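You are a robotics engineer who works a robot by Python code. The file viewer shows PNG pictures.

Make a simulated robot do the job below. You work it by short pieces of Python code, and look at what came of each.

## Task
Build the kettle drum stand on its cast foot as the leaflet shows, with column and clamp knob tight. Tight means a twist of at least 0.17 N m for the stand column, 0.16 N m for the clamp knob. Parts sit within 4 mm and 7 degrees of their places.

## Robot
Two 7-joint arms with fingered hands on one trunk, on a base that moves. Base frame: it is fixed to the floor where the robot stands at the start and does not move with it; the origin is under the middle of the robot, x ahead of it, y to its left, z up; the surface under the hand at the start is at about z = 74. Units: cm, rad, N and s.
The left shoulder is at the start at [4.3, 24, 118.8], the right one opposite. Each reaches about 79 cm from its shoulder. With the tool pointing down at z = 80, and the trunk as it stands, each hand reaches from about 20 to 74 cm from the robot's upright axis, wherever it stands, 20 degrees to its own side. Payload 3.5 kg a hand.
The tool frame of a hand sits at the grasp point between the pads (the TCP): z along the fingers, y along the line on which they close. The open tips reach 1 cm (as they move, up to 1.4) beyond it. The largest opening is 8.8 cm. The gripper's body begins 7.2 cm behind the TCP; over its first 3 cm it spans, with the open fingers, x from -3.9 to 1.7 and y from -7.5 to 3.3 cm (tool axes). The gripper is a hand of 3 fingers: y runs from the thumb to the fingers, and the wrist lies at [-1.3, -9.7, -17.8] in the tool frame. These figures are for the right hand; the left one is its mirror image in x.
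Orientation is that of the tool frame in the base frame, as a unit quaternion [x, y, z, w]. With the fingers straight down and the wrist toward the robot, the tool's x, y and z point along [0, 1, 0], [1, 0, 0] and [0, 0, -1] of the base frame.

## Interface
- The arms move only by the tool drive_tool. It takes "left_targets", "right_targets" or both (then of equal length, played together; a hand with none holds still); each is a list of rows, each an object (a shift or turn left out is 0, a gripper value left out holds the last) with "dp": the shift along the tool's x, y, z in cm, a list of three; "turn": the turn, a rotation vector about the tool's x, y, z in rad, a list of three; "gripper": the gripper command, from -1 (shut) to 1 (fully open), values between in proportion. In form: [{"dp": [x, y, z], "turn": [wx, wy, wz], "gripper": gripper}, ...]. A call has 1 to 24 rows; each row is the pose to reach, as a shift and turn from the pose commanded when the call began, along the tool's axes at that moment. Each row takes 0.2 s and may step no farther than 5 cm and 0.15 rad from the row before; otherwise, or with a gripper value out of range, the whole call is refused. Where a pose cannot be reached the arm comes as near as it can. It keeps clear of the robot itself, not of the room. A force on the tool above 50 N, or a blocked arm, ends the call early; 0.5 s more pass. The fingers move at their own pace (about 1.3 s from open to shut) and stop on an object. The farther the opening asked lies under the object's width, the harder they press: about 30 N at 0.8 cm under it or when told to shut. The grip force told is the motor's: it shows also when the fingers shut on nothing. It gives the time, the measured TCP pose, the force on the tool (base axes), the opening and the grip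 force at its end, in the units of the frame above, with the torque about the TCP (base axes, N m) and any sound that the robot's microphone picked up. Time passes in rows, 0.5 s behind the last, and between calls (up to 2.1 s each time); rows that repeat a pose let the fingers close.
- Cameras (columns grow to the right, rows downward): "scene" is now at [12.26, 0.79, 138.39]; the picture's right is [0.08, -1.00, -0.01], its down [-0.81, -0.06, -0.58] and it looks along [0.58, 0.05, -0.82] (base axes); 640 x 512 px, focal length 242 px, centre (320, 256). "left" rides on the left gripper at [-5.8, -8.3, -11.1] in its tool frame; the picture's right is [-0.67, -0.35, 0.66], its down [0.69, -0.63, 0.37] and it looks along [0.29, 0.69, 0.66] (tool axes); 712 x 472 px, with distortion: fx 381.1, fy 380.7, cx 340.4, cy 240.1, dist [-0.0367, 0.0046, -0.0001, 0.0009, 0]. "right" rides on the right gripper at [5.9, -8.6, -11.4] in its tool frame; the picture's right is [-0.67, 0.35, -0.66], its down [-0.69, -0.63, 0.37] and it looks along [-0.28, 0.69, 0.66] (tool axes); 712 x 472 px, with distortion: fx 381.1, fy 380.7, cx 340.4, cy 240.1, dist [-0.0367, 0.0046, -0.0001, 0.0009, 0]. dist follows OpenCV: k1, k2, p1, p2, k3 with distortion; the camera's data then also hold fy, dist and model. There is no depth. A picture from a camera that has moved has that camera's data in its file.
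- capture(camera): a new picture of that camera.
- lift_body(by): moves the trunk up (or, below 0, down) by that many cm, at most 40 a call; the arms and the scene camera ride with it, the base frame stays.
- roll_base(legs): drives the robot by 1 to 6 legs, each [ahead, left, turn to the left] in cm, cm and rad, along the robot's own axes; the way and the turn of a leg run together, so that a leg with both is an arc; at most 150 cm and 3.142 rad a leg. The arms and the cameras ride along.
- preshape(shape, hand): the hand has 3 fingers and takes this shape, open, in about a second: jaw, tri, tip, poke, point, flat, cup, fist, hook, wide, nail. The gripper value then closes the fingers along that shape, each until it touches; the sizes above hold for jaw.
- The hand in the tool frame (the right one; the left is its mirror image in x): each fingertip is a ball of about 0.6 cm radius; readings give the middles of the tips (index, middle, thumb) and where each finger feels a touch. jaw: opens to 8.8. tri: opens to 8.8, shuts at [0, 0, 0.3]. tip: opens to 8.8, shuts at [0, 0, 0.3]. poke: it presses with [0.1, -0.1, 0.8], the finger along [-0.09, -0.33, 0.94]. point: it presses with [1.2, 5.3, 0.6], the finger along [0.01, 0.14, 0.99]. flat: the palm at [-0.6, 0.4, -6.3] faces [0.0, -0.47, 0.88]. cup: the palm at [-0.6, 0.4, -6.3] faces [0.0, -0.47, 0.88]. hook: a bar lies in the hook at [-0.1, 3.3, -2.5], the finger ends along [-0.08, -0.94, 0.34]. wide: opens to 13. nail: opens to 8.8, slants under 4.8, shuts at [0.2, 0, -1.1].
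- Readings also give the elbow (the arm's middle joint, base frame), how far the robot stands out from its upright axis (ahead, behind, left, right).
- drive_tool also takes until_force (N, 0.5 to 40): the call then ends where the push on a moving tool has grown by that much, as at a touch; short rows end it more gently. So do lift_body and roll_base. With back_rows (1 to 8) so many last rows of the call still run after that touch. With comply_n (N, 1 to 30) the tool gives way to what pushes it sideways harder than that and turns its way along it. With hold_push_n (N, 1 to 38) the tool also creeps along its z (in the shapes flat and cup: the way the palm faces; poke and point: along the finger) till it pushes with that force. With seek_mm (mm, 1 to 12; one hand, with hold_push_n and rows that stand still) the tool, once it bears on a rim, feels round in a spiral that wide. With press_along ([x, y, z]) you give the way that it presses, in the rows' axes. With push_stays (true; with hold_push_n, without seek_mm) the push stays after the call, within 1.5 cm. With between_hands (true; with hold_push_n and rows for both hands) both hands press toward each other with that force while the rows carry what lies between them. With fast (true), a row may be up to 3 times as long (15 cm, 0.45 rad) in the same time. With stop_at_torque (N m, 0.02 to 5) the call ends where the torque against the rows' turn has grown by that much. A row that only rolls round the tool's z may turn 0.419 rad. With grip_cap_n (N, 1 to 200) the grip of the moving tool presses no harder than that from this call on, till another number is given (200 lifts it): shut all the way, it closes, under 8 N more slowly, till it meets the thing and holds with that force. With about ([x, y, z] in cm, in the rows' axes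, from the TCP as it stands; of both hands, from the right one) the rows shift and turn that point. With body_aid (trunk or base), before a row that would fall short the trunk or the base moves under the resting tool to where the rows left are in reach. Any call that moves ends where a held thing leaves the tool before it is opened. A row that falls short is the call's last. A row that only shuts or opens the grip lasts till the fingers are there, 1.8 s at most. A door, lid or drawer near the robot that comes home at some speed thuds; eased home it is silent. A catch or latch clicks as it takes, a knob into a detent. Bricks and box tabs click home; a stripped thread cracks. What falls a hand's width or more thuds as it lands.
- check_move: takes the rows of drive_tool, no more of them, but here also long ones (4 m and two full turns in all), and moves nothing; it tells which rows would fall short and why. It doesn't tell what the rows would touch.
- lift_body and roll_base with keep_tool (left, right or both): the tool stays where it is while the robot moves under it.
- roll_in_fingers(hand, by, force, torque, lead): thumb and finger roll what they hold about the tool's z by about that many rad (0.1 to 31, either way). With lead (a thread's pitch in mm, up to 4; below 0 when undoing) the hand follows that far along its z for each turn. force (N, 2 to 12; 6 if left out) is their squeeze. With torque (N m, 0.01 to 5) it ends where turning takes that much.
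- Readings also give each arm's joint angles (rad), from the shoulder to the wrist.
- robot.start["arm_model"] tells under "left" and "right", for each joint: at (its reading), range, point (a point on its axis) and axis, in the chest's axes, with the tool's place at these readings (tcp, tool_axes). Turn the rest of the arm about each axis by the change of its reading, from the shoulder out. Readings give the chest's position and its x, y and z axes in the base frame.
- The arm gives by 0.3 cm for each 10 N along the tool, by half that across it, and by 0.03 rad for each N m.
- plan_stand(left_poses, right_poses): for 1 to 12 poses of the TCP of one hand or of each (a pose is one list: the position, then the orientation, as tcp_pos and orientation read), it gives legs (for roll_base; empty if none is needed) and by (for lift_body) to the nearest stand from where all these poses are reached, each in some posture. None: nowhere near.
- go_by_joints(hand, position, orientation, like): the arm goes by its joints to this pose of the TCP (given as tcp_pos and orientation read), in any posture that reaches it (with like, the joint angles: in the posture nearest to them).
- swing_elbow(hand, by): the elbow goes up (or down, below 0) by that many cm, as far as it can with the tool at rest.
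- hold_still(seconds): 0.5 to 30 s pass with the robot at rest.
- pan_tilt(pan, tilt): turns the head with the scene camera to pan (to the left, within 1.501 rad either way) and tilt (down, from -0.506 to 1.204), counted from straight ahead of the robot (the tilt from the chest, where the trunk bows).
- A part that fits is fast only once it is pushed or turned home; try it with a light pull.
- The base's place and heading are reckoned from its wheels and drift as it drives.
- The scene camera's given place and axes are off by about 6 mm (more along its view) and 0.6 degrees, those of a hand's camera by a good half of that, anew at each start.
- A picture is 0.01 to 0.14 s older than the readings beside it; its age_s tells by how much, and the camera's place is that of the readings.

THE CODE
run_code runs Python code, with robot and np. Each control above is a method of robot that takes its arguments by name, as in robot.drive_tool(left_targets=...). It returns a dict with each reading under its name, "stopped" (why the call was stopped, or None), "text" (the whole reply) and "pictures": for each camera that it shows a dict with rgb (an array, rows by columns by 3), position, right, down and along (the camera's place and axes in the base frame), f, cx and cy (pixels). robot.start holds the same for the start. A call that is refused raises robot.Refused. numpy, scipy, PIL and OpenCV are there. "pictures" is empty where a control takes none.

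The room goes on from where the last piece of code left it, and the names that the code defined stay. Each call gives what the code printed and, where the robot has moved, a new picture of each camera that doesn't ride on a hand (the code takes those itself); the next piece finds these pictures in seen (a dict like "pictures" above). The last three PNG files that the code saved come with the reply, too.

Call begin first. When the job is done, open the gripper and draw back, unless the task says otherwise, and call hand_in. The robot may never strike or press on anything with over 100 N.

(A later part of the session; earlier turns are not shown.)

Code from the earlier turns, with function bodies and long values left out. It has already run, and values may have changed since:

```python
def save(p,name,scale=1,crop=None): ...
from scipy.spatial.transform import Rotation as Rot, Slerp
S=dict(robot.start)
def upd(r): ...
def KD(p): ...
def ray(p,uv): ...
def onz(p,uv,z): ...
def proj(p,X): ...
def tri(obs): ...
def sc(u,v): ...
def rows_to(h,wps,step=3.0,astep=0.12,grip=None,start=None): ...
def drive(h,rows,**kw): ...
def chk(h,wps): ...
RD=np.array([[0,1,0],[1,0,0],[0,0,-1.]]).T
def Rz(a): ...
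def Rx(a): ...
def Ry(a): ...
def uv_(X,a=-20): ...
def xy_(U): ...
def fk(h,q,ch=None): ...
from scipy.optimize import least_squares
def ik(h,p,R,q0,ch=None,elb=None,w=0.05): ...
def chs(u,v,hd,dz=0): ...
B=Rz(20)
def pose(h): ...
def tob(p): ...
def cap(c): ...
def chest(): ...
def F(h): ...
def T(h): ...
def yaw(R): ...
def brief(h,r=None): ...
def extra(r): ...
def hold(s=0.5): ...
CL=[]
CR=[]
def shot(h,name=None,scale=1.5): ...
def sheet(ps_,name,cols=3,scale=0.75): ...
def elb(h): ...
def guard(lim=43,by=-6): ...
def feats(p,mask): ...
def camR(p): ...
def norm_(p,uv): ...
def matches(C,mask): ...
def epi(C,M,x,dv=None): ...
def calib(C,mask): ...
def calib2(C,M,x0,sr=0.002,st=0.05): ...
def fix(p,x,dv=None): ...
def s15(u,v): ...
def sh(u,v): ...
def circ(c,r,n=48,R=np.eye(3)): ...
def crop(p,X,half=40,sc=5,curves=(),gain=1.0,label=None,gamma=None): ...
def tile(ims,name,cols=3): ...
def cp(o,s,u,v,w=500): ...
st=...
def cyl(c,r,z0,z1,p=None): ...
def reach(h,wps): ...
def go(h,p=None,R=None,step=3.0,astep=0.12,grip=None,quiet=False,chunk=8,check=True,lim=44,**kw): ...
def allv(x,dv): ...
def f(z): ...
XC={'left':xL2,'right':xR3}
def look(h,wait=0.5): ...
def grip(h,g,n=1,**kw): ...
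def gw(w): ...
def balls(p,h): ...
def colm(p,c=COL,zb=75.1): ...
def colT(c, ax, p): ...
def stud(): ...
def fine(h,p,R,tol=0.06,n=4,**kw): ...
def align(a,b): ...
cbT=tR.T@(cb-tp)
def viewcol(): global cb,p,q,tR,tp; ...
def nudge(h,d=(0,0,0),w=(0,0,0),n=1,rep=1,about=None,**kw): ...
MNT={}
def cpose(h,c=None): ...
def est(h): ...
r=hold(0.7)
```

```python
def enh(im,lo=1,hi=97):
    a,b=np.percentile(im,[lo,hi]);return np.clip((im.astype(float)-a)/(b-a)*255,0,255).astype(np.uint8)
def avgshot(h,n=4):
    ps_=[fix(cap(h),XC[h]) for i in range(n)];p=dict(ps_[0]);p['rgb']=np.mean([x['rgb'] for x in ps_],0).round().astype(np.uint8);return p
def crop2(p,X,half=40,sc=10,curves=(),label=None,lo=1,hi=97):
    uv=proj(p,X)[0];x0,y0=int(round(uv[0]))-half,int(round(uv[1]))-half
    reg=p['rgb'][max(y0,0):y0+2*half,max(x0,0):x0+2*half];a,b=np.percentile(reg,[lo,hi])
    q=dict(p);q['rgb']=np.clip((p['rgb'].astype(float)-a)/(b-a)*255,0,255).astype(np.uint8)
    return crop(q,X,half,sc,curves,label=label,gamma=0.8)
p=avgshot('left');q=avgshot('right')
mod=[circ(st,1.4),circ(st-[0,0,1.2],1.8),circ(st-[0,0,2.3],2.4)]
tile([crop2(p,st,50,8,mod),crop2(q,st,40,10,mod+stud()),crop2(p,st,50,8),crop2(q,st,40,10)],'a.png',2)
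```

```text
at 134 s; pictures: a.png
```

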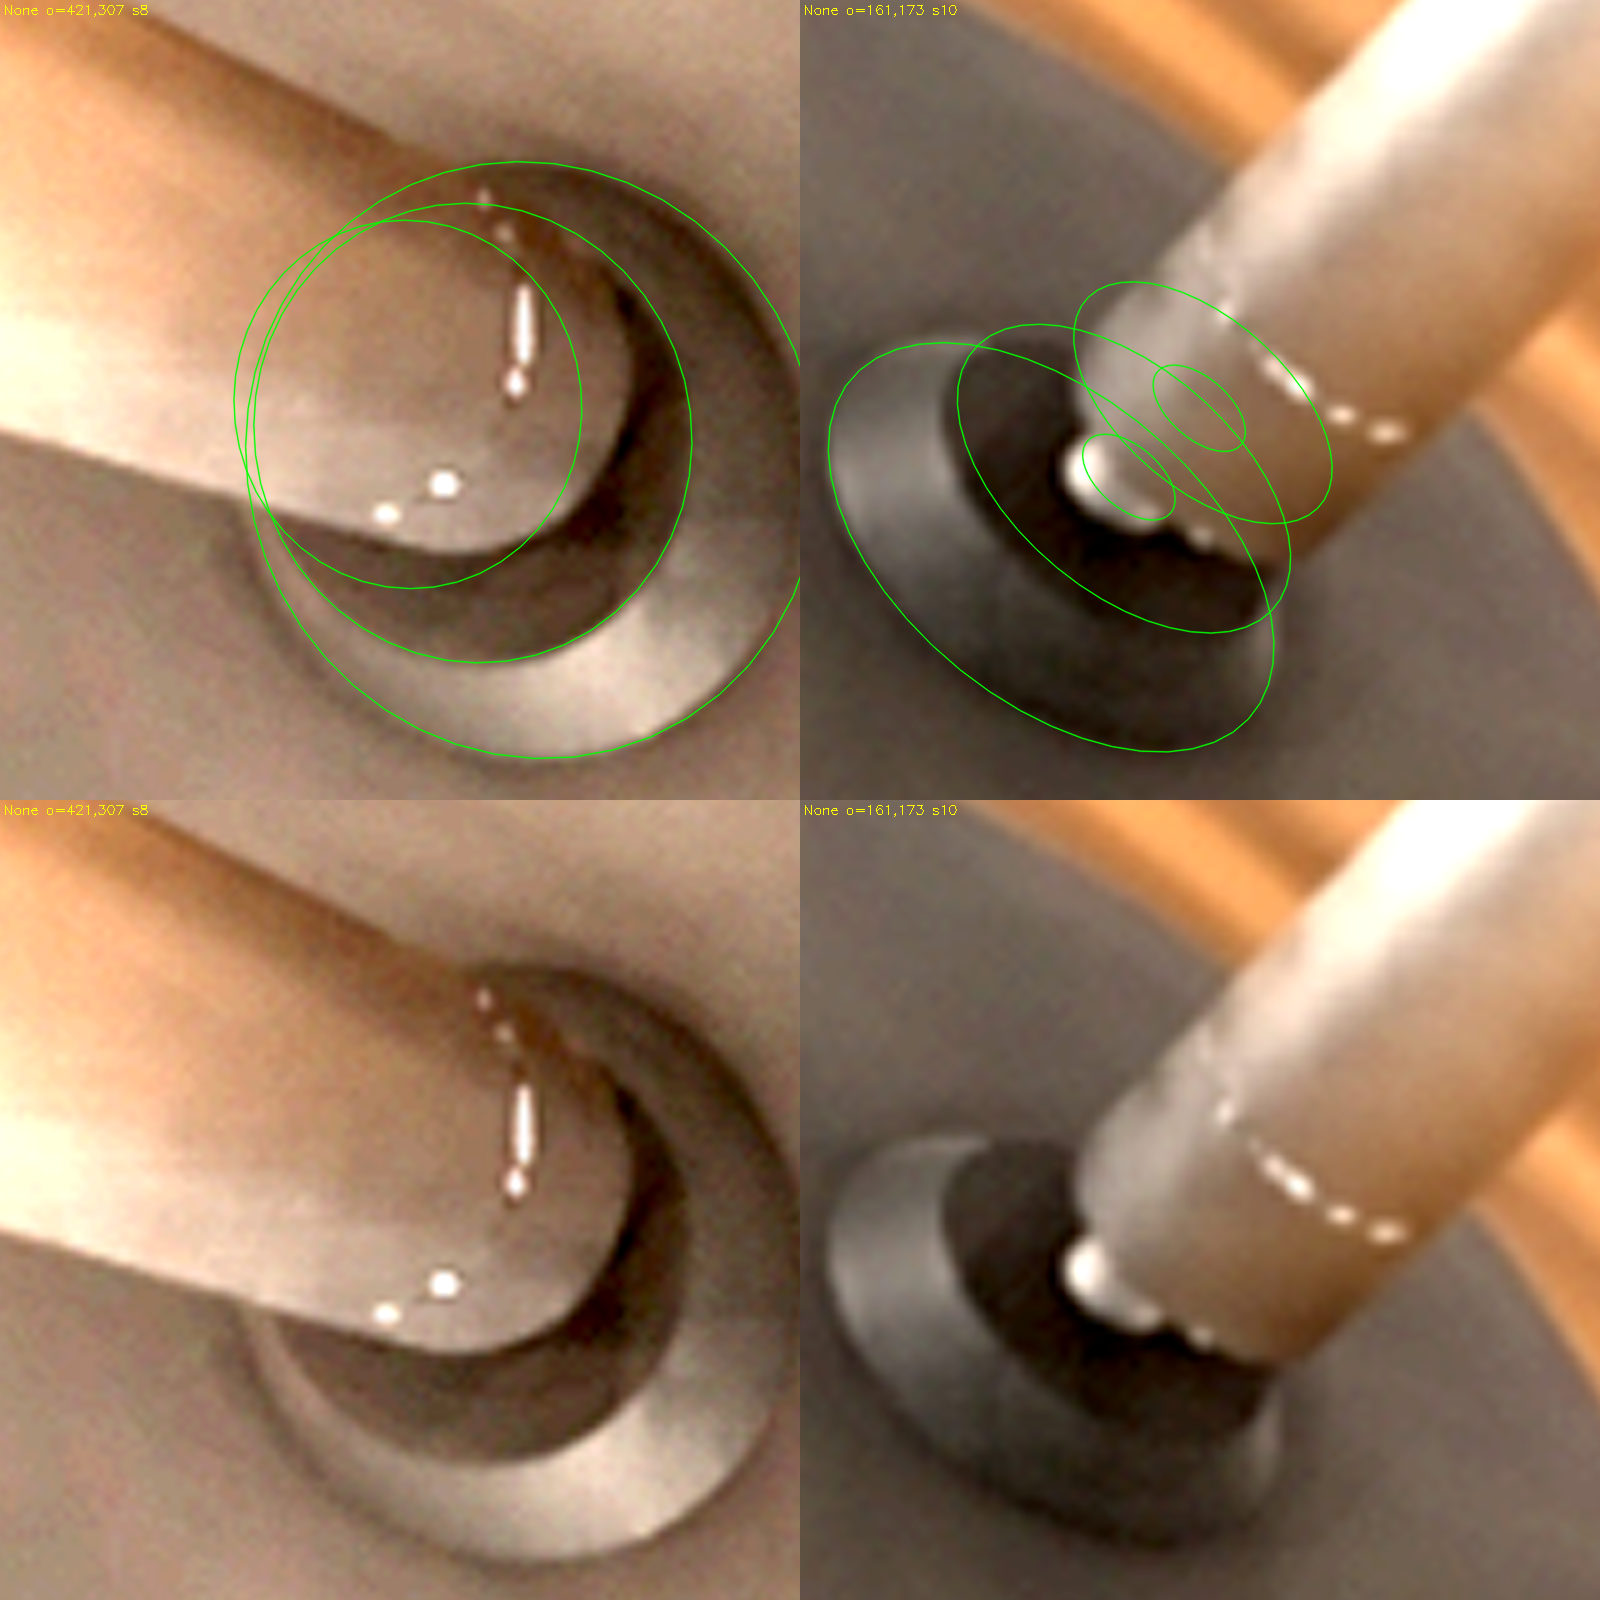

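```python
print(tri([(p,cp((421,307),8,456,370,800)),(q,cp((161,173),10,1215+12,440-8,800))]),st)
r=nudge('left',(0,0,0.5),n=3);brief('left');extra(r)
ims=[];ims2=[]
for i in range(3):
    hold(2.0);p=avgshot('left',2);q=avgshot('right',2);print(est('left')[0],S['left_fingertips'],S['left_opening'],S['left_gripper_force'])
    ims.append(crop2(p,st,50,6,mod));ims2.append(crop2(q,st,50,6,mod+stud()))
tile(ims+ims2,'a.png',3)
```

```text
(array([48.643, 18.579, 78.649]), [0.07, 0.07]) [48.438 19.119 78.419]
left p [48.269 19.186 90.23 ] yaw 29.8 z [ 0.013 -0.016 -1.   ] F [ 0.2  0.2 -1.6] T [ 0.016 -0.015  0.   ] open 1.85 gf 25.0 elb [19. 25. 89.] stop None
   | left_touch: [[-0.72, 1.26, 0.24], [0.24, 1.28, 0.52], [-0.09, -1.21, 0.12]]
   | left joints allow a turn about the tool's z of: [5.934, -0.524]
[48.35  19.234 90.324] [[-0.76, 1.62, 0.29], [0.55, 1.56, 0.28], [-0.16, -1.59, 0.18]] 1.85 25.1
[48.35  19.234 90.317] [[-0.8, 1.68, 0.23], [0.77, 1.54, 0.21], [-0.24, -1.59, 0.2]] 1.9 25.3
[48.35  19.234 90.317] [[-0.8, 1.68, 0.23], [0.73, 1.51, 0.17], [0.0, -1.67, 0.17]] 1.87 25.2
at 141 s; pictures: scene, a.png
```

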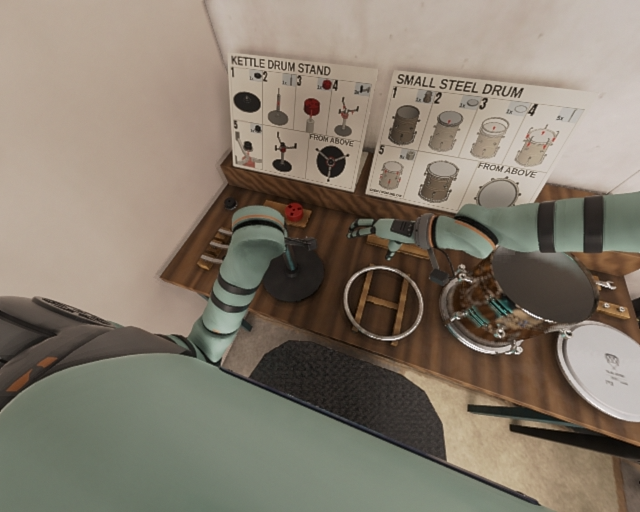

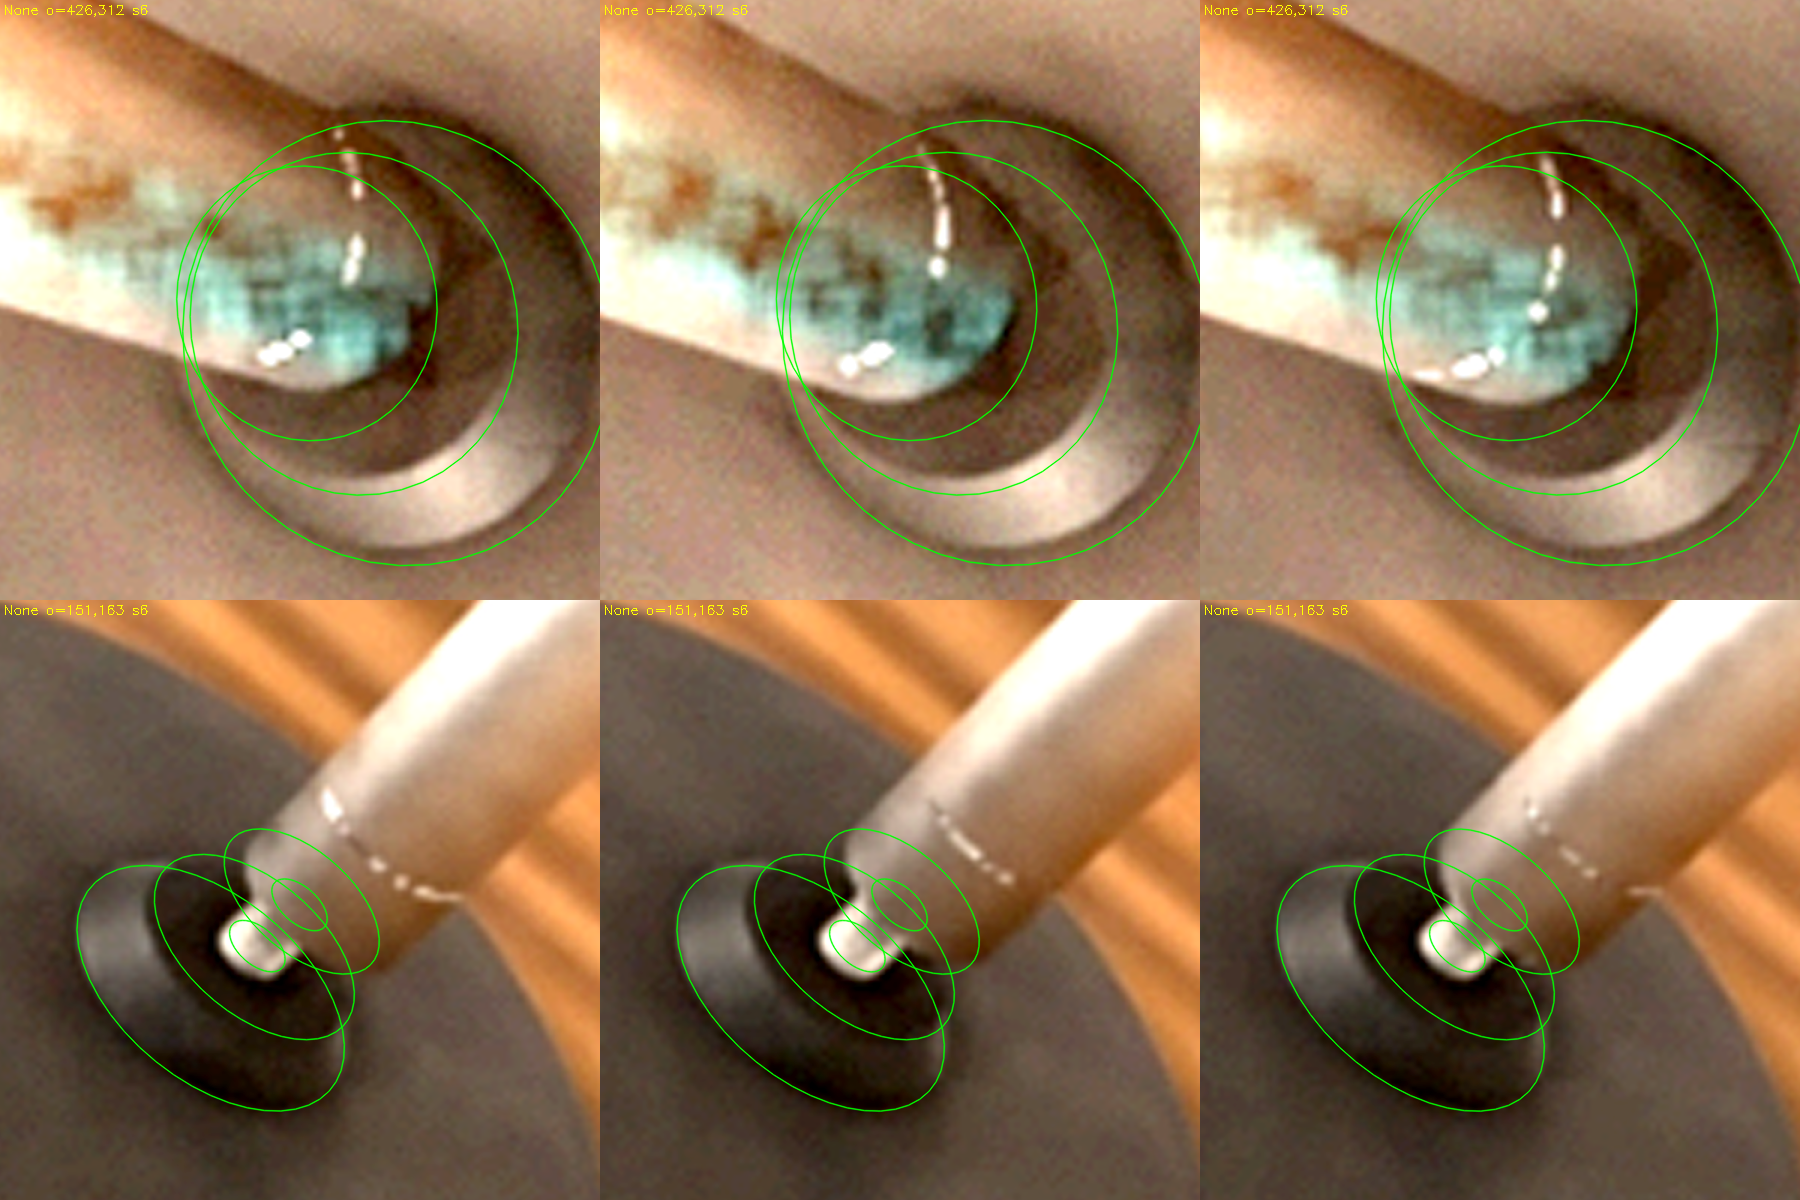

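```python
from scipy.ndimage import map_coordinates, gaussian_filter
def edges(p,curves,rng=4):
    img=gaussian_filter(np.sqrt(p['rgb'].astype(float)),(0.6,0.6,0));out=[]
    ts=np.arange(-rng,rng+.01,0.25)
    for c in curves:
        uv=proj(p,c);tg=np.gradient(uv,axis=0);tg/=np.linalg.norm(tg,axis=1)[:,None];n=np.c_[-tg[:,1],tg[:,0]]
        prof=0
        for k in(-1,0,1):
            P=uv[:,None]+k*tg[:,None]+ts[None,:,None]*n[:,None]
            prof=prof+np.stack([map_coordinates(img[...,ch],[P[...,1],P[...,0]],order=1,mode='nearest') for ch in range(3)],-1)/3
        g=np.linalg.norm(prof[:,4:]-prof[:,:-4],axis=2);tt=ts[2:-2]
        k=np.argmax(g*np.exp(-(tt/(1.3*rng))**2),1);s=g[np.arange(len(k)),k]
        ok=(k>0)&(k<len(tt)-1)&(uv[:,0]>3)&(uv[:,0]<708)&(uv[:,1]>3)&(uv[:,1]<468)
        out.append((uv+tt[k][:,None]*n,n,np.clip(s/0.6,0,1)*ok))
    return out
def efit(ps_,model,x0,sig,rngs=(7,4,3,2),verbose=False):
    x0=np.array(x0,float);x=x0.copy();sig=np.array(sig,float)
    for rng in rngs:
        E=[edges(p,model(x,p),rng) for p in ps_]
        def f(x):
            r=[]
            for p,e in zip(ps_,E):
                for c,(uv,n,w) in zip(model(x,p),e): r.append(w*np.sum((proj(p,c)-uv)*n,1))
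            return np.concatenate(r+[(x-x0)/sig])
        s=least_squares(f,x,loss='cauchy',f_scale=max(0.5,rng/4),x_scale=sig);x=s.x
    if verbose: print('  fit med',np.median(abs(s.fun)).round(2))
    return x
def arc(c,r,p,a0,a1,n=20,ax=(0,0,1)):
    ax=np.array(ax,float);ax/=np.linalg.norm(ax);d=p['position']-c;d=d-ax*(d@ax);d/=np.linalg.norm(d);e=np.cross(ax,d);a=np.radians(np.linspace(a0,a1,n))
    return np.array(c)+r*(np.cos(a)[:,None]*d+np.sin(a)[:,None]*e)
def sides(c,r,p,h0,h1,n=20,ax=(0,0,1),which=(-1,1)):
    ax=np.array(ax,float);ax/=np.linalg.norm(ax);d=p['position']-c;d=d-ax*(d@ax);L=np.linalg.norm(d);d/=L;e=np.cross(ax,d);ca=r/L;sa=np.sqrt(1-ca*ca)
    return [np.array(c)+r*(ca*d+s*sa*e)+np.linspace(h0,h1,n)[:,None]*ax for s in which]
def colmodel(x,p):
    c=x[:3];ax=np.array([x[3],x[4],1.])
    return [arc(c,1.4,p,-80,80,24,ax)]+sides(c,1.4,p,0.2,8.5 if p['cam']=='left' else 9.8,30,ax)+([arc(c+12*ax/np.linalg.norm(ax),1.4,p,-10,70,14,ax)] if p['cam']=='left' else [])
def bossmodel(x,p):
    c=st+np.r_[x[0],x[1],0]
    return [arc(c-[0,0,1.2],1.8,p,-60,60,30),arc(c-[0,0,2.3],2.4,p,-85,85,40)]
def anchor(p,model=None):
    # shift the camera so that the foot's boss lies where it was measured
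    x=efit([p],model or bossmodel,[0,0],[.5,.5],(5,3,2));q=dict(p);q['position']=p['position']-np.r_[x,0];return q,x
def trackcol(x0,show=True):
    global p,q
    p,a=anchor(avgshot('left',2));q,b=anchor(avgshot('right',2))
    x=efit([p,q],colmodel,x0,[.5,.5,.5,.05,.05]);print('col-stud',x[:3]-st,'tilt',x[3:],'anch',a,b,'gf',S['left_gripper_force'],S['left_opening'])
    if show: tile([crop2(c,st+[0,0,5],110,4,colmodel(x,c)+bossmodel([0,0],c),hi=90) for c in(p,q)],'a.png',2)
    return x
xc=trackcol([48.6,18.9,79.1,0,0],False)
drive('left',[{'gripper':-1}]*2,grip_cap_n=12)
for i in range(4):
    hold(1.5);xc=trackcol(xc,i==3)
```

```text
col-stud [ 0.066 -0.394  0.623] tilt [-0.005  0.02 ] anch [0.18  0.077] [ 0.036 -0.052] gf 25.2 1.87
col-stud [ 0.116 -0.206  0.534] tilt [-0.012  0.007] anch [0.188 0.081] [ 0.026 -0.046] gf 12.1 2.13
col-stud [ 0.121 -0.275  0.56 ] tilt [-0.015  0.015] anch [0.175 0.066] [ 0.035 -0.065] gf 11.5 2.11
col-stud [ 0.134 -0.264  0.567] tilt [-0.016  0.014] anch [0.174 0.074] [ 0.027 -0.049] gf 12.4 2.11
col-stud [ 0.017 -0.036  0.435] tilt [ 0.    -0.001] anch [0.188 0.074] [ 0.017 -0.03 ] gf 11.9 2.06
at 148 s; pictures: scene, a.png
```

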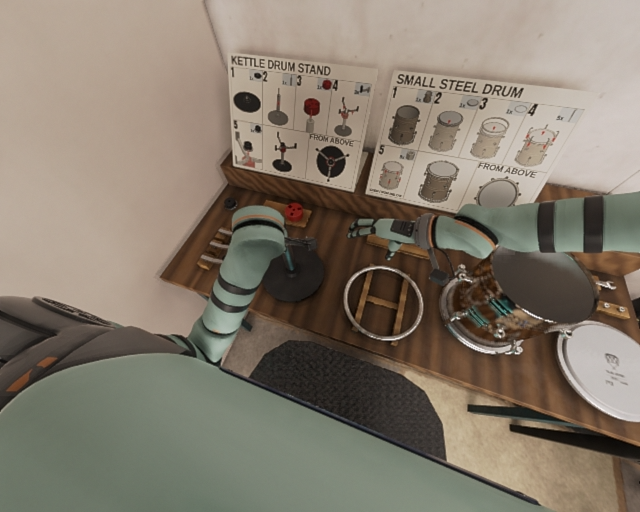

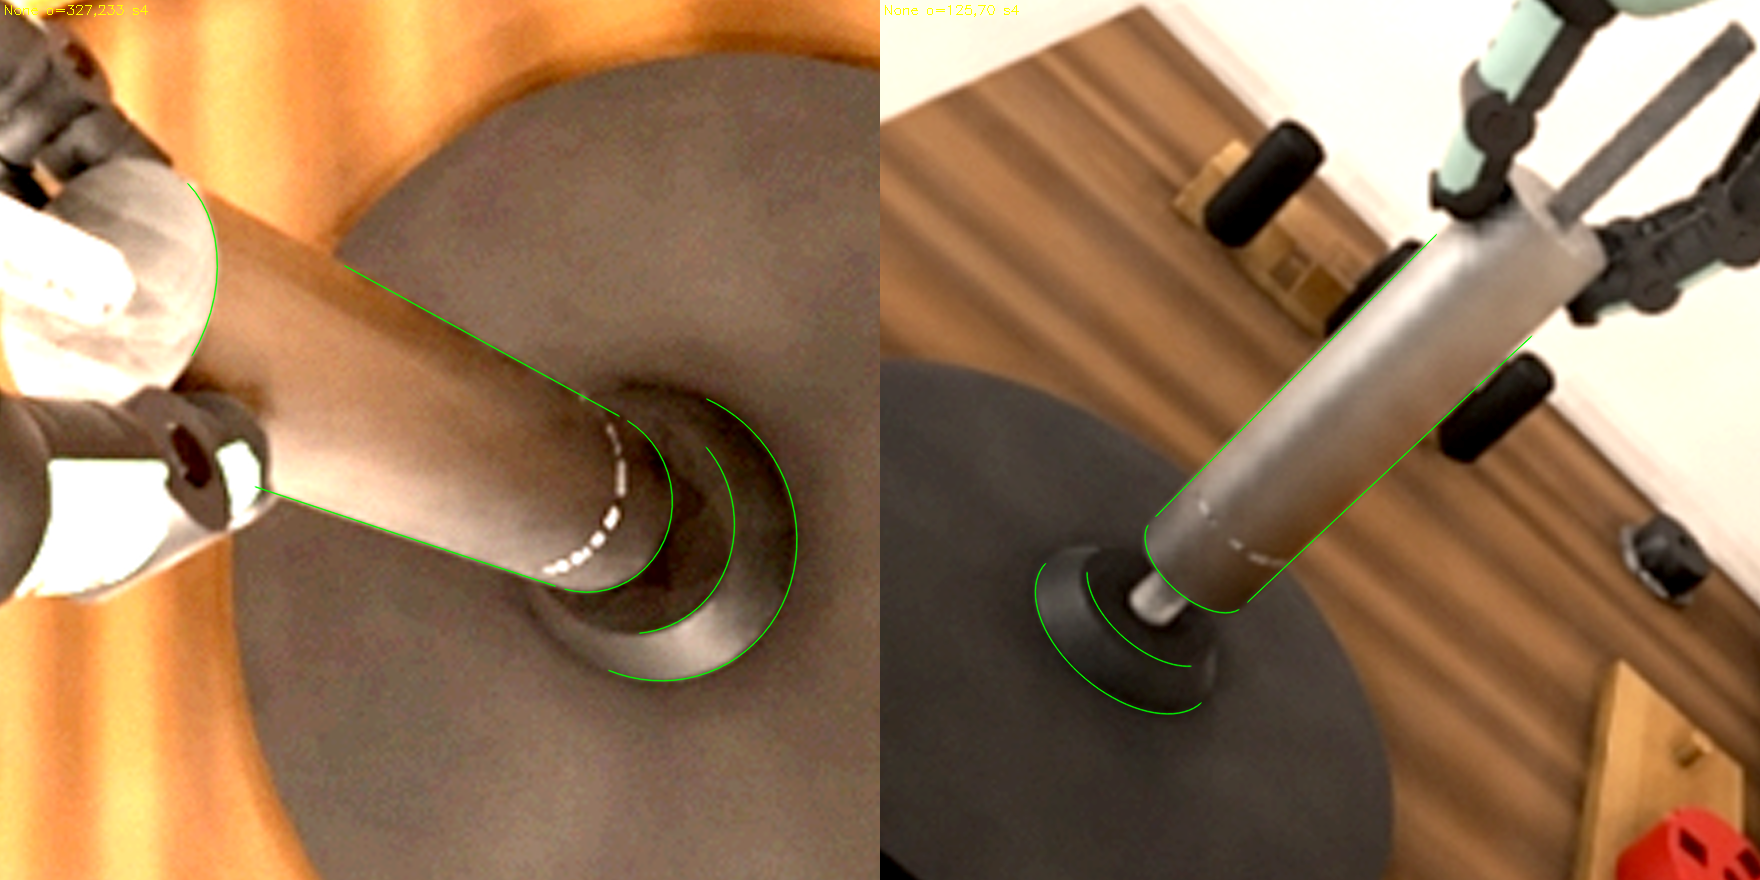

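```python
xc=trackcol(xc,False)
d=st[:2]-xc[:2]
if np.linalg.norm(d)>0.08:
    nudge('left',(d[0],d[1],0));xc=trackcol(xc,False)
if np.linalg.norm(st[:2]-xc[:2])<0.12:
    r=nudge('left',(0,0,-1.3),n=8,until_force=4);brief('left');extra(r);print(est('left')[0])
    xc=trackcol(np.r_[xc[:2],xc[2]-0.7,xc[3:]])
```

```text
col-stud [ 0.007 -0.058  0.482] tilt [-0.    -0.003] anch [0.186 0.077] [ 0.029 -0.056] gf 11.9 2.06
left p [48.201 19.257 89.13 ] yaw 29.8 z [ 0.013 -0.016 -1.   ] F [-0.5  1.5 -1.7] T [ 0.025  0.02  -0.03 ] open 2.05 gf 11.6 elb [19. 26. 89.] stop stopped in row 8 (left hand): the force on the tool changed by as much as was asked; the commanded pose now lies on the row's line, as far along as the tool got
   | left_touch: [[-0.67, 1.41, 0.42], [0.56, 1.24, 0.26], [-0.05, -1.28, 0.33]]
   | left joints allow a turn about the tool's z of: [5.934, -0.524]
   | stopped in row 8 (left hand): the force on the tool changed by as much as was asked; the commanded pose now lies on the row's line, as far along as the tool got
[48.199 19.326 89.101]
col-stud [ 0.011  0.088 -0.749] tilt [-0.001 -0.008] anch [-0.012  0.11 ] [-0.098 -0.213] gf 11.6 2.05
at 150 s; pictures: scene, a.png
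```

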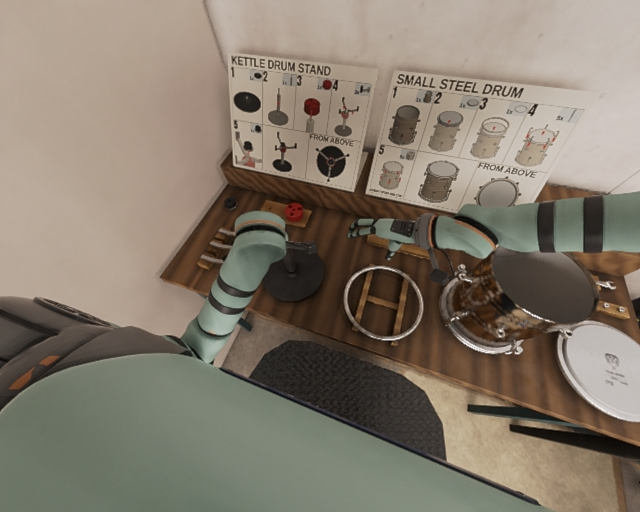

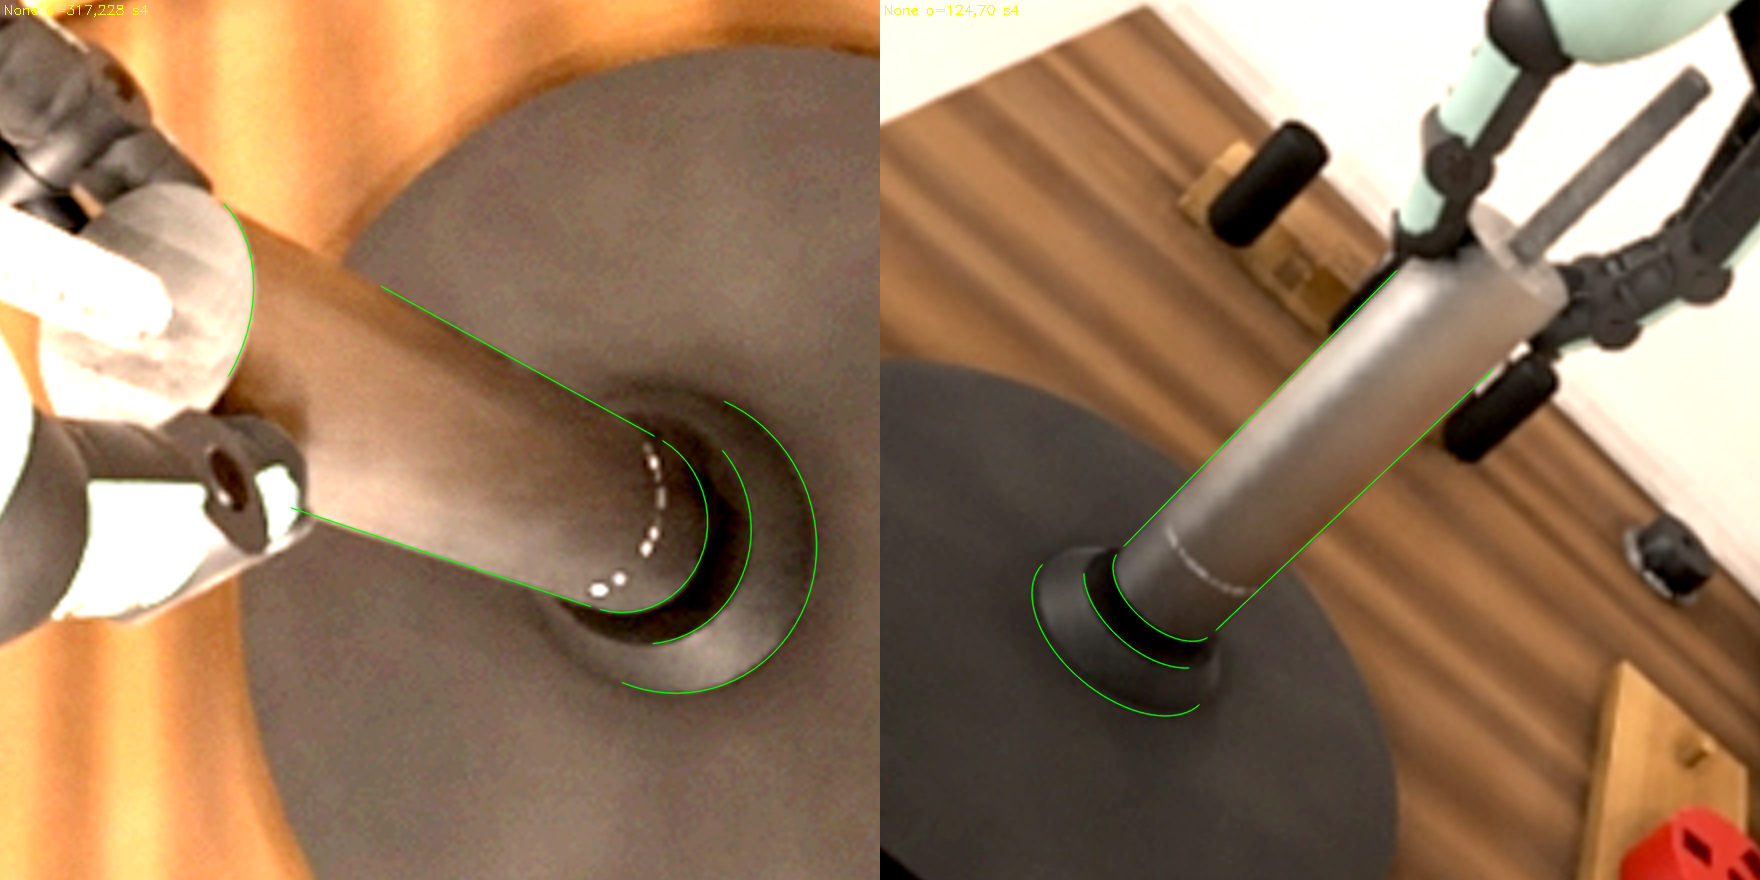

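```python
def twist(h,ang,axis_xy,dz=0,stepa=0.14,g=None,shift=(0,0),**kw):
    # ang>0: clockwise seen from above
    p0,R0=est(h);n=max(1,int(np.ceil(abs(ang)/stepa)))
    ab=R0.T@(np.r_[axis_xy,p0[2]]-p0)
    rows=[{'dp':(R0.T@np.r_[shift,dz]*(i+1)/n).tolist(),'turn':(R0.T@[0,0,-ang*(i+1)/n]).tolist()} for i in range(n)]
    if g is not None:
        for r_ in rows: r_['gripper']=g
    return drive(h,rows,about=ab.tolist(),**kw)
def line(h='left'):
    p0,R0=est(h);print(' p',p0.round(2),'yaw %.0f'%yaw(R0),'z',R0[:2,2],'F',F(h).round(1),'T',T(h).round(2),'op',S[h+'_opening'],'gf',S[h+'_gripper_force'],'elb',elb(h).round(0),'|',S['stopped'])
def snd(r):
    for l in r['text'].split('\n'):
        if any(w in l for w in('sound','click','crack','thud','heard','micro','allow')): print('   |',l)
r=drive('left',[{'gripper':-1}]*5,hold_push_n=3,grip_cap_n=15);line();extra(r)
for i in range(3):
    r=twist('left',0.7,st[:2],hold_push_n=3,stop_at_torque=0.12);line();snd(r)
    if r['stopped'] or elb('left')[1]>42: break
extra(r)
xc=trackcol(xc)
```

```text
p [48.19 19.3  89.07] yaw 30 z [ 0.014 -0.014] F [-2.2  2.2  1.3] T [ 0.02 -0.03  0.02] op 2.05 gf 15.0 elb [19. 26. 89.] | None
   | left_mean force: [-1.02, 3.13, 0.16]
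   | left_touch: [[-0.51, 1.32, 0.49], [0.5, 1.23, 0.22], [-0.14, -1.27, 0.34]]
   | right_mean force: [0.05, -0.06, -0.17]
   | left joints allow a turn about the tool's z of: [5.934, -0.524]
 p [48.41 19.44 88.95] yaw -10 z [-0.001 -0.017] F [-2.9  3.  -1.4] T [0.03 0.   0.01] op 2.0 gf 14.9 elb [18. 38. 94.] | None
   | left joints allow a turn about the tool's z of: [5.236, -1.222]
 p [48.49 19.16 89.06] yaw -50 z [-0.013 -0.021] F [-0.5  3.   1.5] T [-0.01  0.02  0.  ] op 1.99 gf 14.7 elb [20. 42. 98.] | None
   | left joints allow a turn about the tool's z of: [4.538, -1.92]
   | left_touch: [[-0.64, 1.3, 0.37], [0.45, 1.1, 0.13], [-0.2, -1.28, 0.35]]
   | left joints allow a turn about the tool's z of: [4.538, -1.92]
col-stud [-0.01  -0.015 -0.686] tilt [-0.002  0.003] anch [-0.167 -0.251] [ 0.025 -0.191] gf 14.7 1.99
at 155 s; pictures: scene, a.png
```

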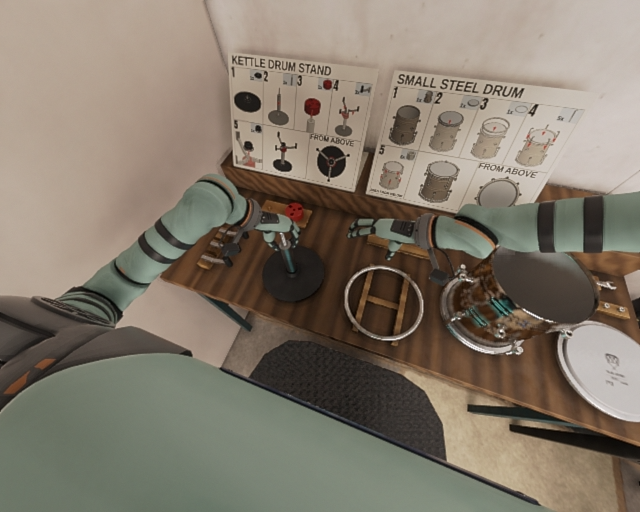

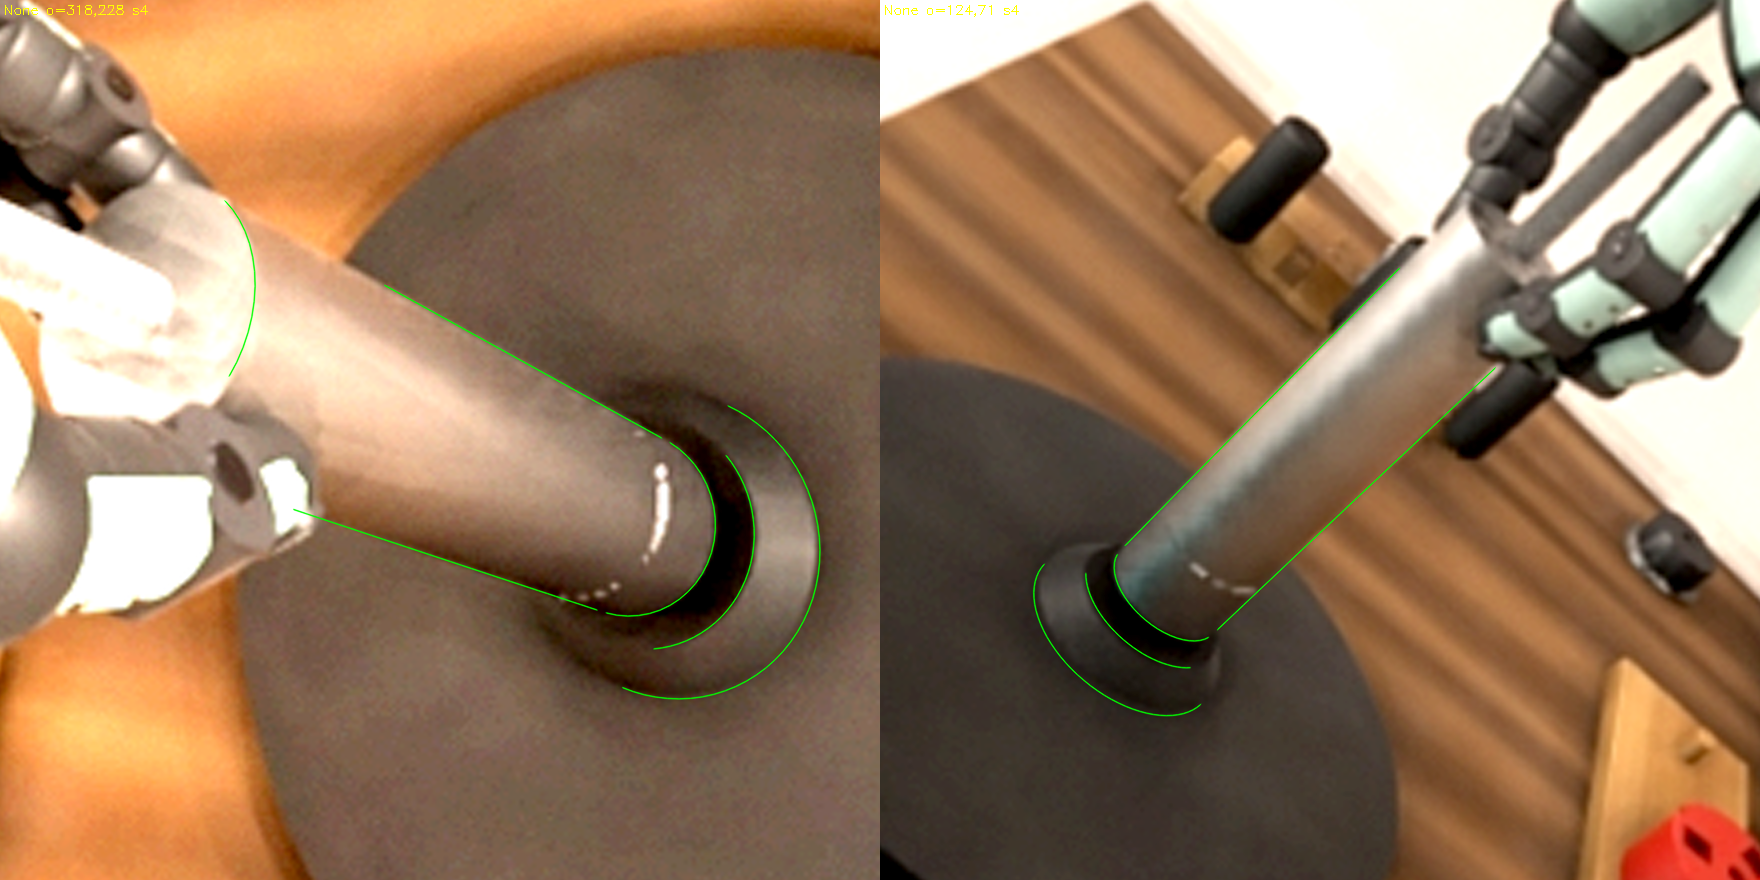

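```python
r=twist('left',0.7,st[:2],shift=(0,0.12),hold_push_n=3,stop_at_torque=0.12);line();snd(r)
r=hold(0.6);print(B@r['left_mean force'])
r=nudge('left',(0,0,0.3),n=3,rep=3);line();print(B@r['left_mean force'])
xc=trackcol(xc,False)
r=nudge('left',(0,0,-0.2),n=2,rep=3);line();print(B@r['left_mean force'])
```

```text
p [48.74 19.2  88.93] yaw -91 z [-0.019 -0.002] F [-0.3 -1.2 -1.4] T [-0.02  0.02  0.02] op 2.05 gf 14.6 elb [ 26.  43. 102.] | None
   | left joints allow a turn about the tool's z of: [3.84, -2.618]
[ 0.552 -1.927 -1.15 ]
 p [48.69 19.2  88.96] yaw -91 z [-0.018 -0.   ] F [ 0.9 -1.1 -6.9] T [-0.04 -0.04 -0.06] op 2.06 gf 15.5 elb [ 26.  43. 101.] | None
[-0.053 -2.105 -6.28 ]
col-stud [-0.026 -0.009 -0.821] tilt [0.001 0.004] anch [-0.161 -0.053] [ 0.003 -0.15 ] gf 15.5 2.06
 p [48.67 19.19 88.91] yaw -91 z [-0.018 -0.001] F [ 1.6 -2.  -3.7] T [-0.    0.01 -0.06] op 2.1 gf 15.3 elb [ 26.  43. 101.] | None
[ 1.48  -0.792 -2.7  ]
at 159 s; pictures: scene
```

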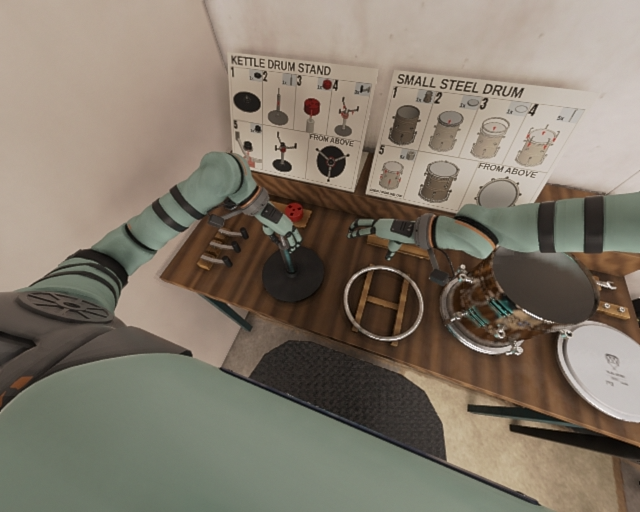

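```python
def goe(h,p,R,**kw):
    # like go, one call, from the better pose estimate
    rows=rows_to(h,[(np.array(p,float),R)],kw.pop('step',2.0),kw.pop('astep',0.14),kw.pop('grip',None),start=est(h))
    return drive(h,rows,**kw)
AX=st[:2].copy()
def regrip(z,yw=25,wopen=4.6,cap_=15,off=0.12):
    grip('left',gw(wopen),2)
    R=Rz(yw)@RD;tg=np.r_[AX,z]-R@[0,off,0]
    goe('left',tg,R,until_force=None) if False else goe('left',tg,R)
    e=tg-est('left')[0]
    if np.linalg.norm(e)>0.1: nudge('left',e)
    return drive('left',[{'gripper':gw(w)} for w in (3.6,3.0,2.5)]+[{'gripper':-1}]*3,grip_cap_n=cap_)
zb=st[2]-0.82
for k in range(3):
    r=regrip(zb+11.35);line()
    r=twist('left',2.1,AX,dz=-0.05,stop_at_torque=0.10);line();snd(r)
    xc=trackcol(xc,k==2);zb=xc[2]
    if r['stopped'] or elb('left')[1]>46: break
```

```text
p [48.22 19.01 88.95] yaw 25 z [-0.006 -0.004] F [-1.7 -0.7 -0.5] T [-0.    0.04 -0.01] op 2.48 gf 15.1 elb [20. 30. 91.] | None
 p [48.44 19.43 88.98] yaw -95 z [0.002 0.003] F [-2.5 -2.3  1.3] T [-0.02  0.02  0.04] op 2.29 gf 15.5 elb [ 26.  44. 103.] | None
   | left joints allow a turn about the tool's z of: [3.665, -2.793]
col-stud [ 0.005  0.006 -0.796] tilt [-0.002  0.006] anch [-0.098  0.019] [-0.068 -0.337] gf 15.5 2.29
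 p [48.42 19.08 88.95] yaw 25 z [0.002 0.002] F [-2.2 -2.   0. ] T [ 0.   -0.03 -0.02] op 2.29 gf 14.9 elb [21. 31. 91.] | None
 p [48.43 19.25 88.82] yaw -96 z [ 0.    -0.005] F [-2.1  1.6  1.9] T [-0.    0.03 -0.01] op 2.25 gf 15.2 elb [ 27.  45. 104.] | None
   | left joints allow a turn about the tool's z of: [3.665, -2.793]
col-stud [ 0.006 -0.012 -0.84 ] tilt [-0.003  0.008] anch [-0.03  -0.092] [-0.078 -0.344] gf 15.2 2.25
 p [48.34 19.07 88.9 ] yaw 25 z [-0.006  0.007] F [-0.9 -0.3  0. ] T [0.02 0.01 0.01] op 2.21 gf 10.5 elb [22. 33. 92.] | None
 p [48.5  19.25 88.87] yaw -95 z [ 0.011 -0.004] F [ 1.   0.5 -0.5] T [-0.    0.03  0.02] op 2.28 gf 11.0 elb [ 27.  46. 107.] | None
   | left joints allow a turn about the tool's z of: [3.665, -2.793]
col-stud [-0.012 -0.013 -0.87 ] tilt [-0.001  0.008] anch [ 0.023 -0.153] [-0.065 -0.33 ] gf 11.0 2.28
at 192 s; pictures: scene, a.png
```

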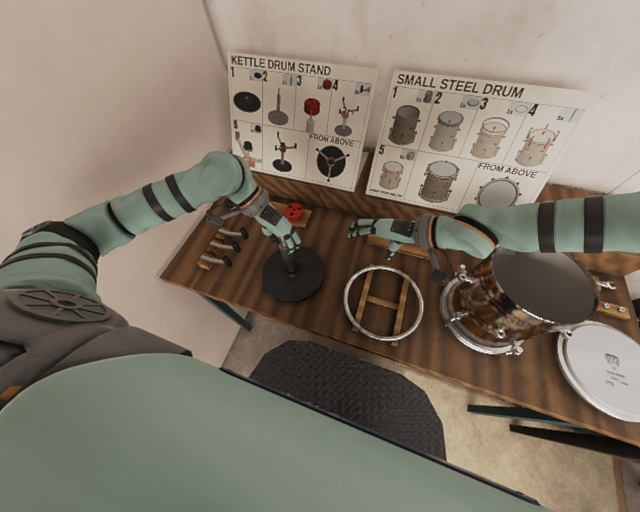

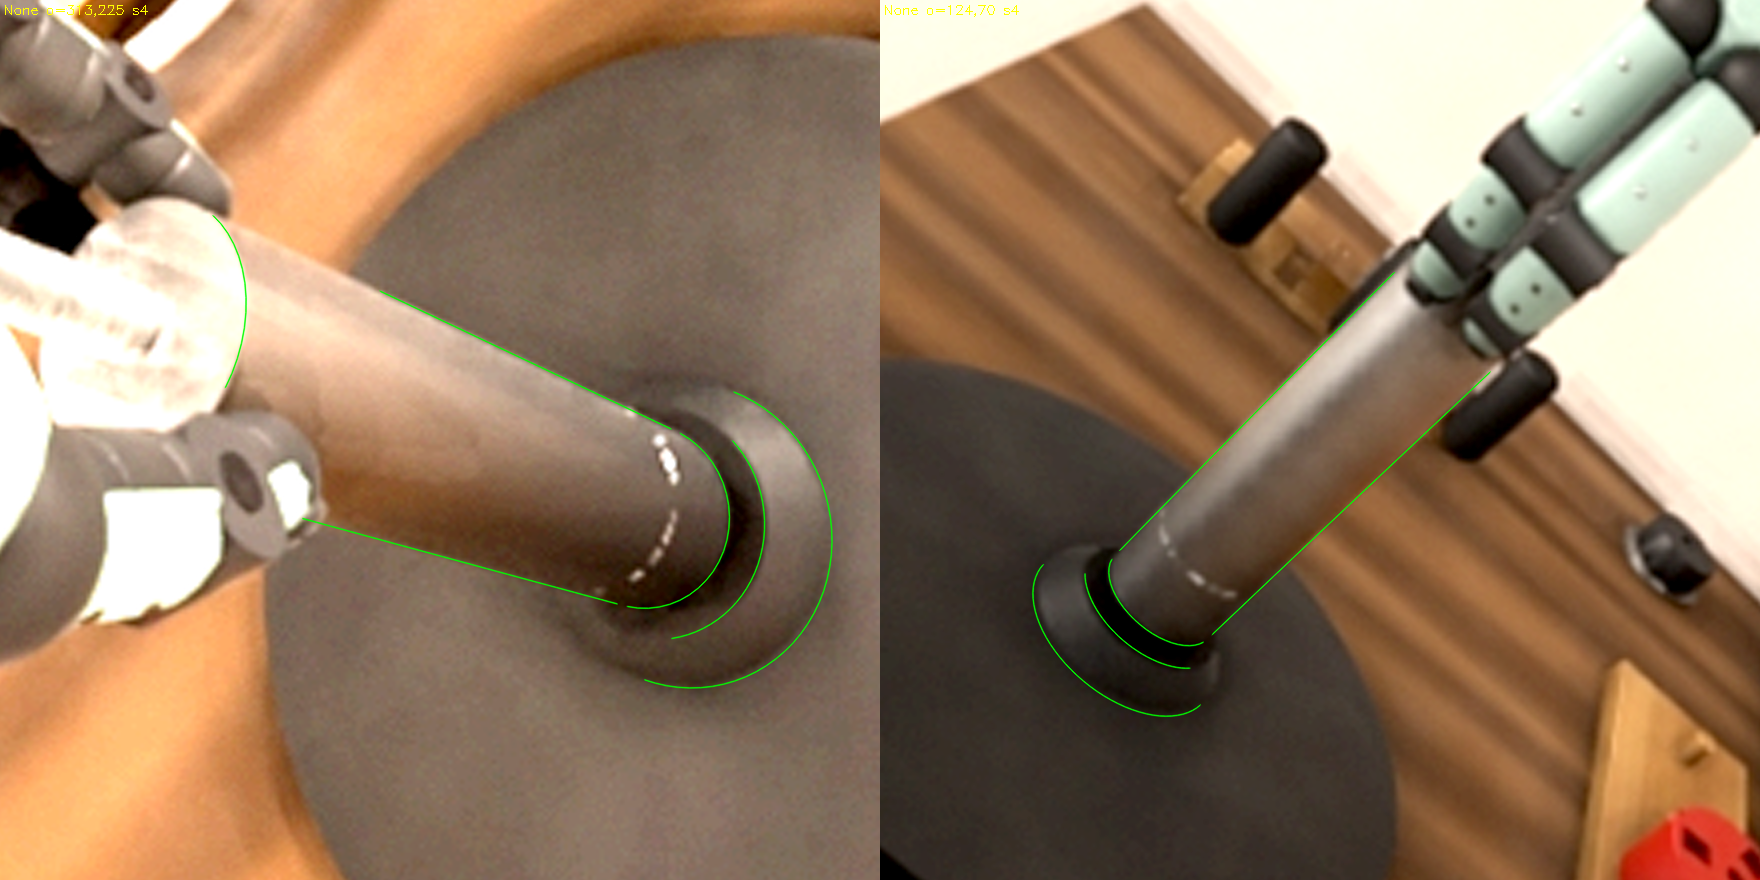

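```python
def regrip(z,yw=25,wopen=4.6,cap_=15,off=0.12,elim=28):
    grip('left',gw(wopen),2)
    R=Rz(yw)@RD;tg=np.r_[AX,z]-R@[0,off,0]
    goe('left',tg,R)
    if elb('left')[1]>elim: upd(robot.swing_elbow(hand='left',by=-2.5))
    e=tg-est('left')[0]
    if np.linalg.norm(e)>0.1: nudge('left',e)
    return drive('left',[{'gripper':gw(w)} for w in (3.6,3.0,2.5)]+[{'gripper':-1}]*3,grip_cap_n=cap_)
for k in range(5):
    r=regrip(zb+11.35,cap_=18);line()
    r=twist('left',2.1,AX,dz=-0.05,stop_at_torque=0.10);line();snd(r)
    xc=trackcol(xc);zb=xc[2]
    if r['stopped'] or elb('left')[1]>47: break
```

```text
p [48.3  19.17 88.99] yaw 25 z [-0.002  0.005] F [-2.2 -1.8 -0.9] T [-0.08 -0.03 -0.02] op 2.04 gf 18.0 elb [21. 32. 91.] | None
 p [48.49 19.27 88.75] yaw -95 z [ 0.009 -0.005] F [-4.9  3.2 -0.6] T [-0.02  0.03  0.03] op 2.08 gf 18.4 elb [ 27.  45. 105.] | None
   | left joints allow a turn about the tool's z of: [3.665, -2.793]
col-stud [-0.013 -0.009 -0.918] tilt [0.    0.008] anch [-0.083 -0.002] [-0.083 -0.174] gf 18.4 2.08
 p [48.36 19.02 88.83] yaw 25 z [-0.001 -0.001] F [-3.4 -0.8 -0.7] T [-0.01 -0.04 -0.01] op 2.18 gf 18.4 elb [20. 29. 90.] | None
 p [48.41 19.31 88.74] yaw -95 z [-0.004 -0.003] F [-1.8 -1.1  2.3] T [-0.03 -0.01  0.03] op 2.04 gf 17.9 elb [ 26.  44. 103.] | None
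   | left joints allow a turn about the tool's z of: [3.665, -2.793]
col-stud [-0.029  0.007 -0.959] tilt [0.    0.007] anch [-0.086 -0.029] [-0.027 -0.143] gf 17.9 2.04
 p [48.37 19.07 88.9 ] yaw 25 z [0.003 0.007] F [-1.7  0.2  1.2] T [-0.03  0.03  0.01] op 2.17 gf 18.3 elb [17. 23. 89.] | None
 p [48.4  19.24 88.83] yaw -95 z [ 0.003 -0.012] F [-2.5 -0.1  0.3] T [-0.02 -0.04  0.03] op 2.17 gf 17.8 elb [26. 42. 99.] | None
   | left joints allow a turn about the tool's z of: [3.665, -2.618]
col-stud [-0.009 -0.009 -0.998] tilt [-0.     0.004] anch [-0.092 -0.032] [-0.059 -0.156] gf 17.8 2.17
 p [48.2  19.09 88.68] yaw 25 z [ 0.005 -0.002] F [-1.2 -0.2  0.1] T [-0.01  0.04  0.06] op 2.29 gf 17.9 elb [18. 26. 89.] | None
 p [48.45 19.28 88.7 ] yaw -95 z [-0.01  -0.006] F [-5.2  0.5  0.5] T [-0.01 -0.    0.  ] op 2.17 gf 17.9 elb [ 26.  43. 101.] | None
   | left joints allow a turn about the tool's z of: [3.665, -2.793]
col-stud [-0.013 -0.01  -1.073] tilt [-0.001  0.007] anch [-0.077 -0.081] [-0.064 -0.14 ] gf 17.9 2.17
 p [48.35 19.16 88.58] yaw 25 z [0.003 0.007] F [-2.4  0.2  0.5] T [ 0.01 -0.03  0.05] op 2.17 gf 17.8 elb [17. 23. 88.] | None
 p [48.62 19.22 88.61] yaw -96 z [ 0.002 -0.018] F [ 0.8 -0.5  2. ] T [-0.01 -0.03  0.02] op 2.1 gf 17.3 elb [26. 41. 99.] | None
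   | left joints allow a turn about the tool's z of: [3.665, -2.618]
col-stud [-0.041  0.039 -0.988] tilt [-0.002  0.01 ] anch [ 0.019 -0.14 ] [0.062 0.002] gf 17.3 2.1
at 253 s; pictures: scene, a.png
```

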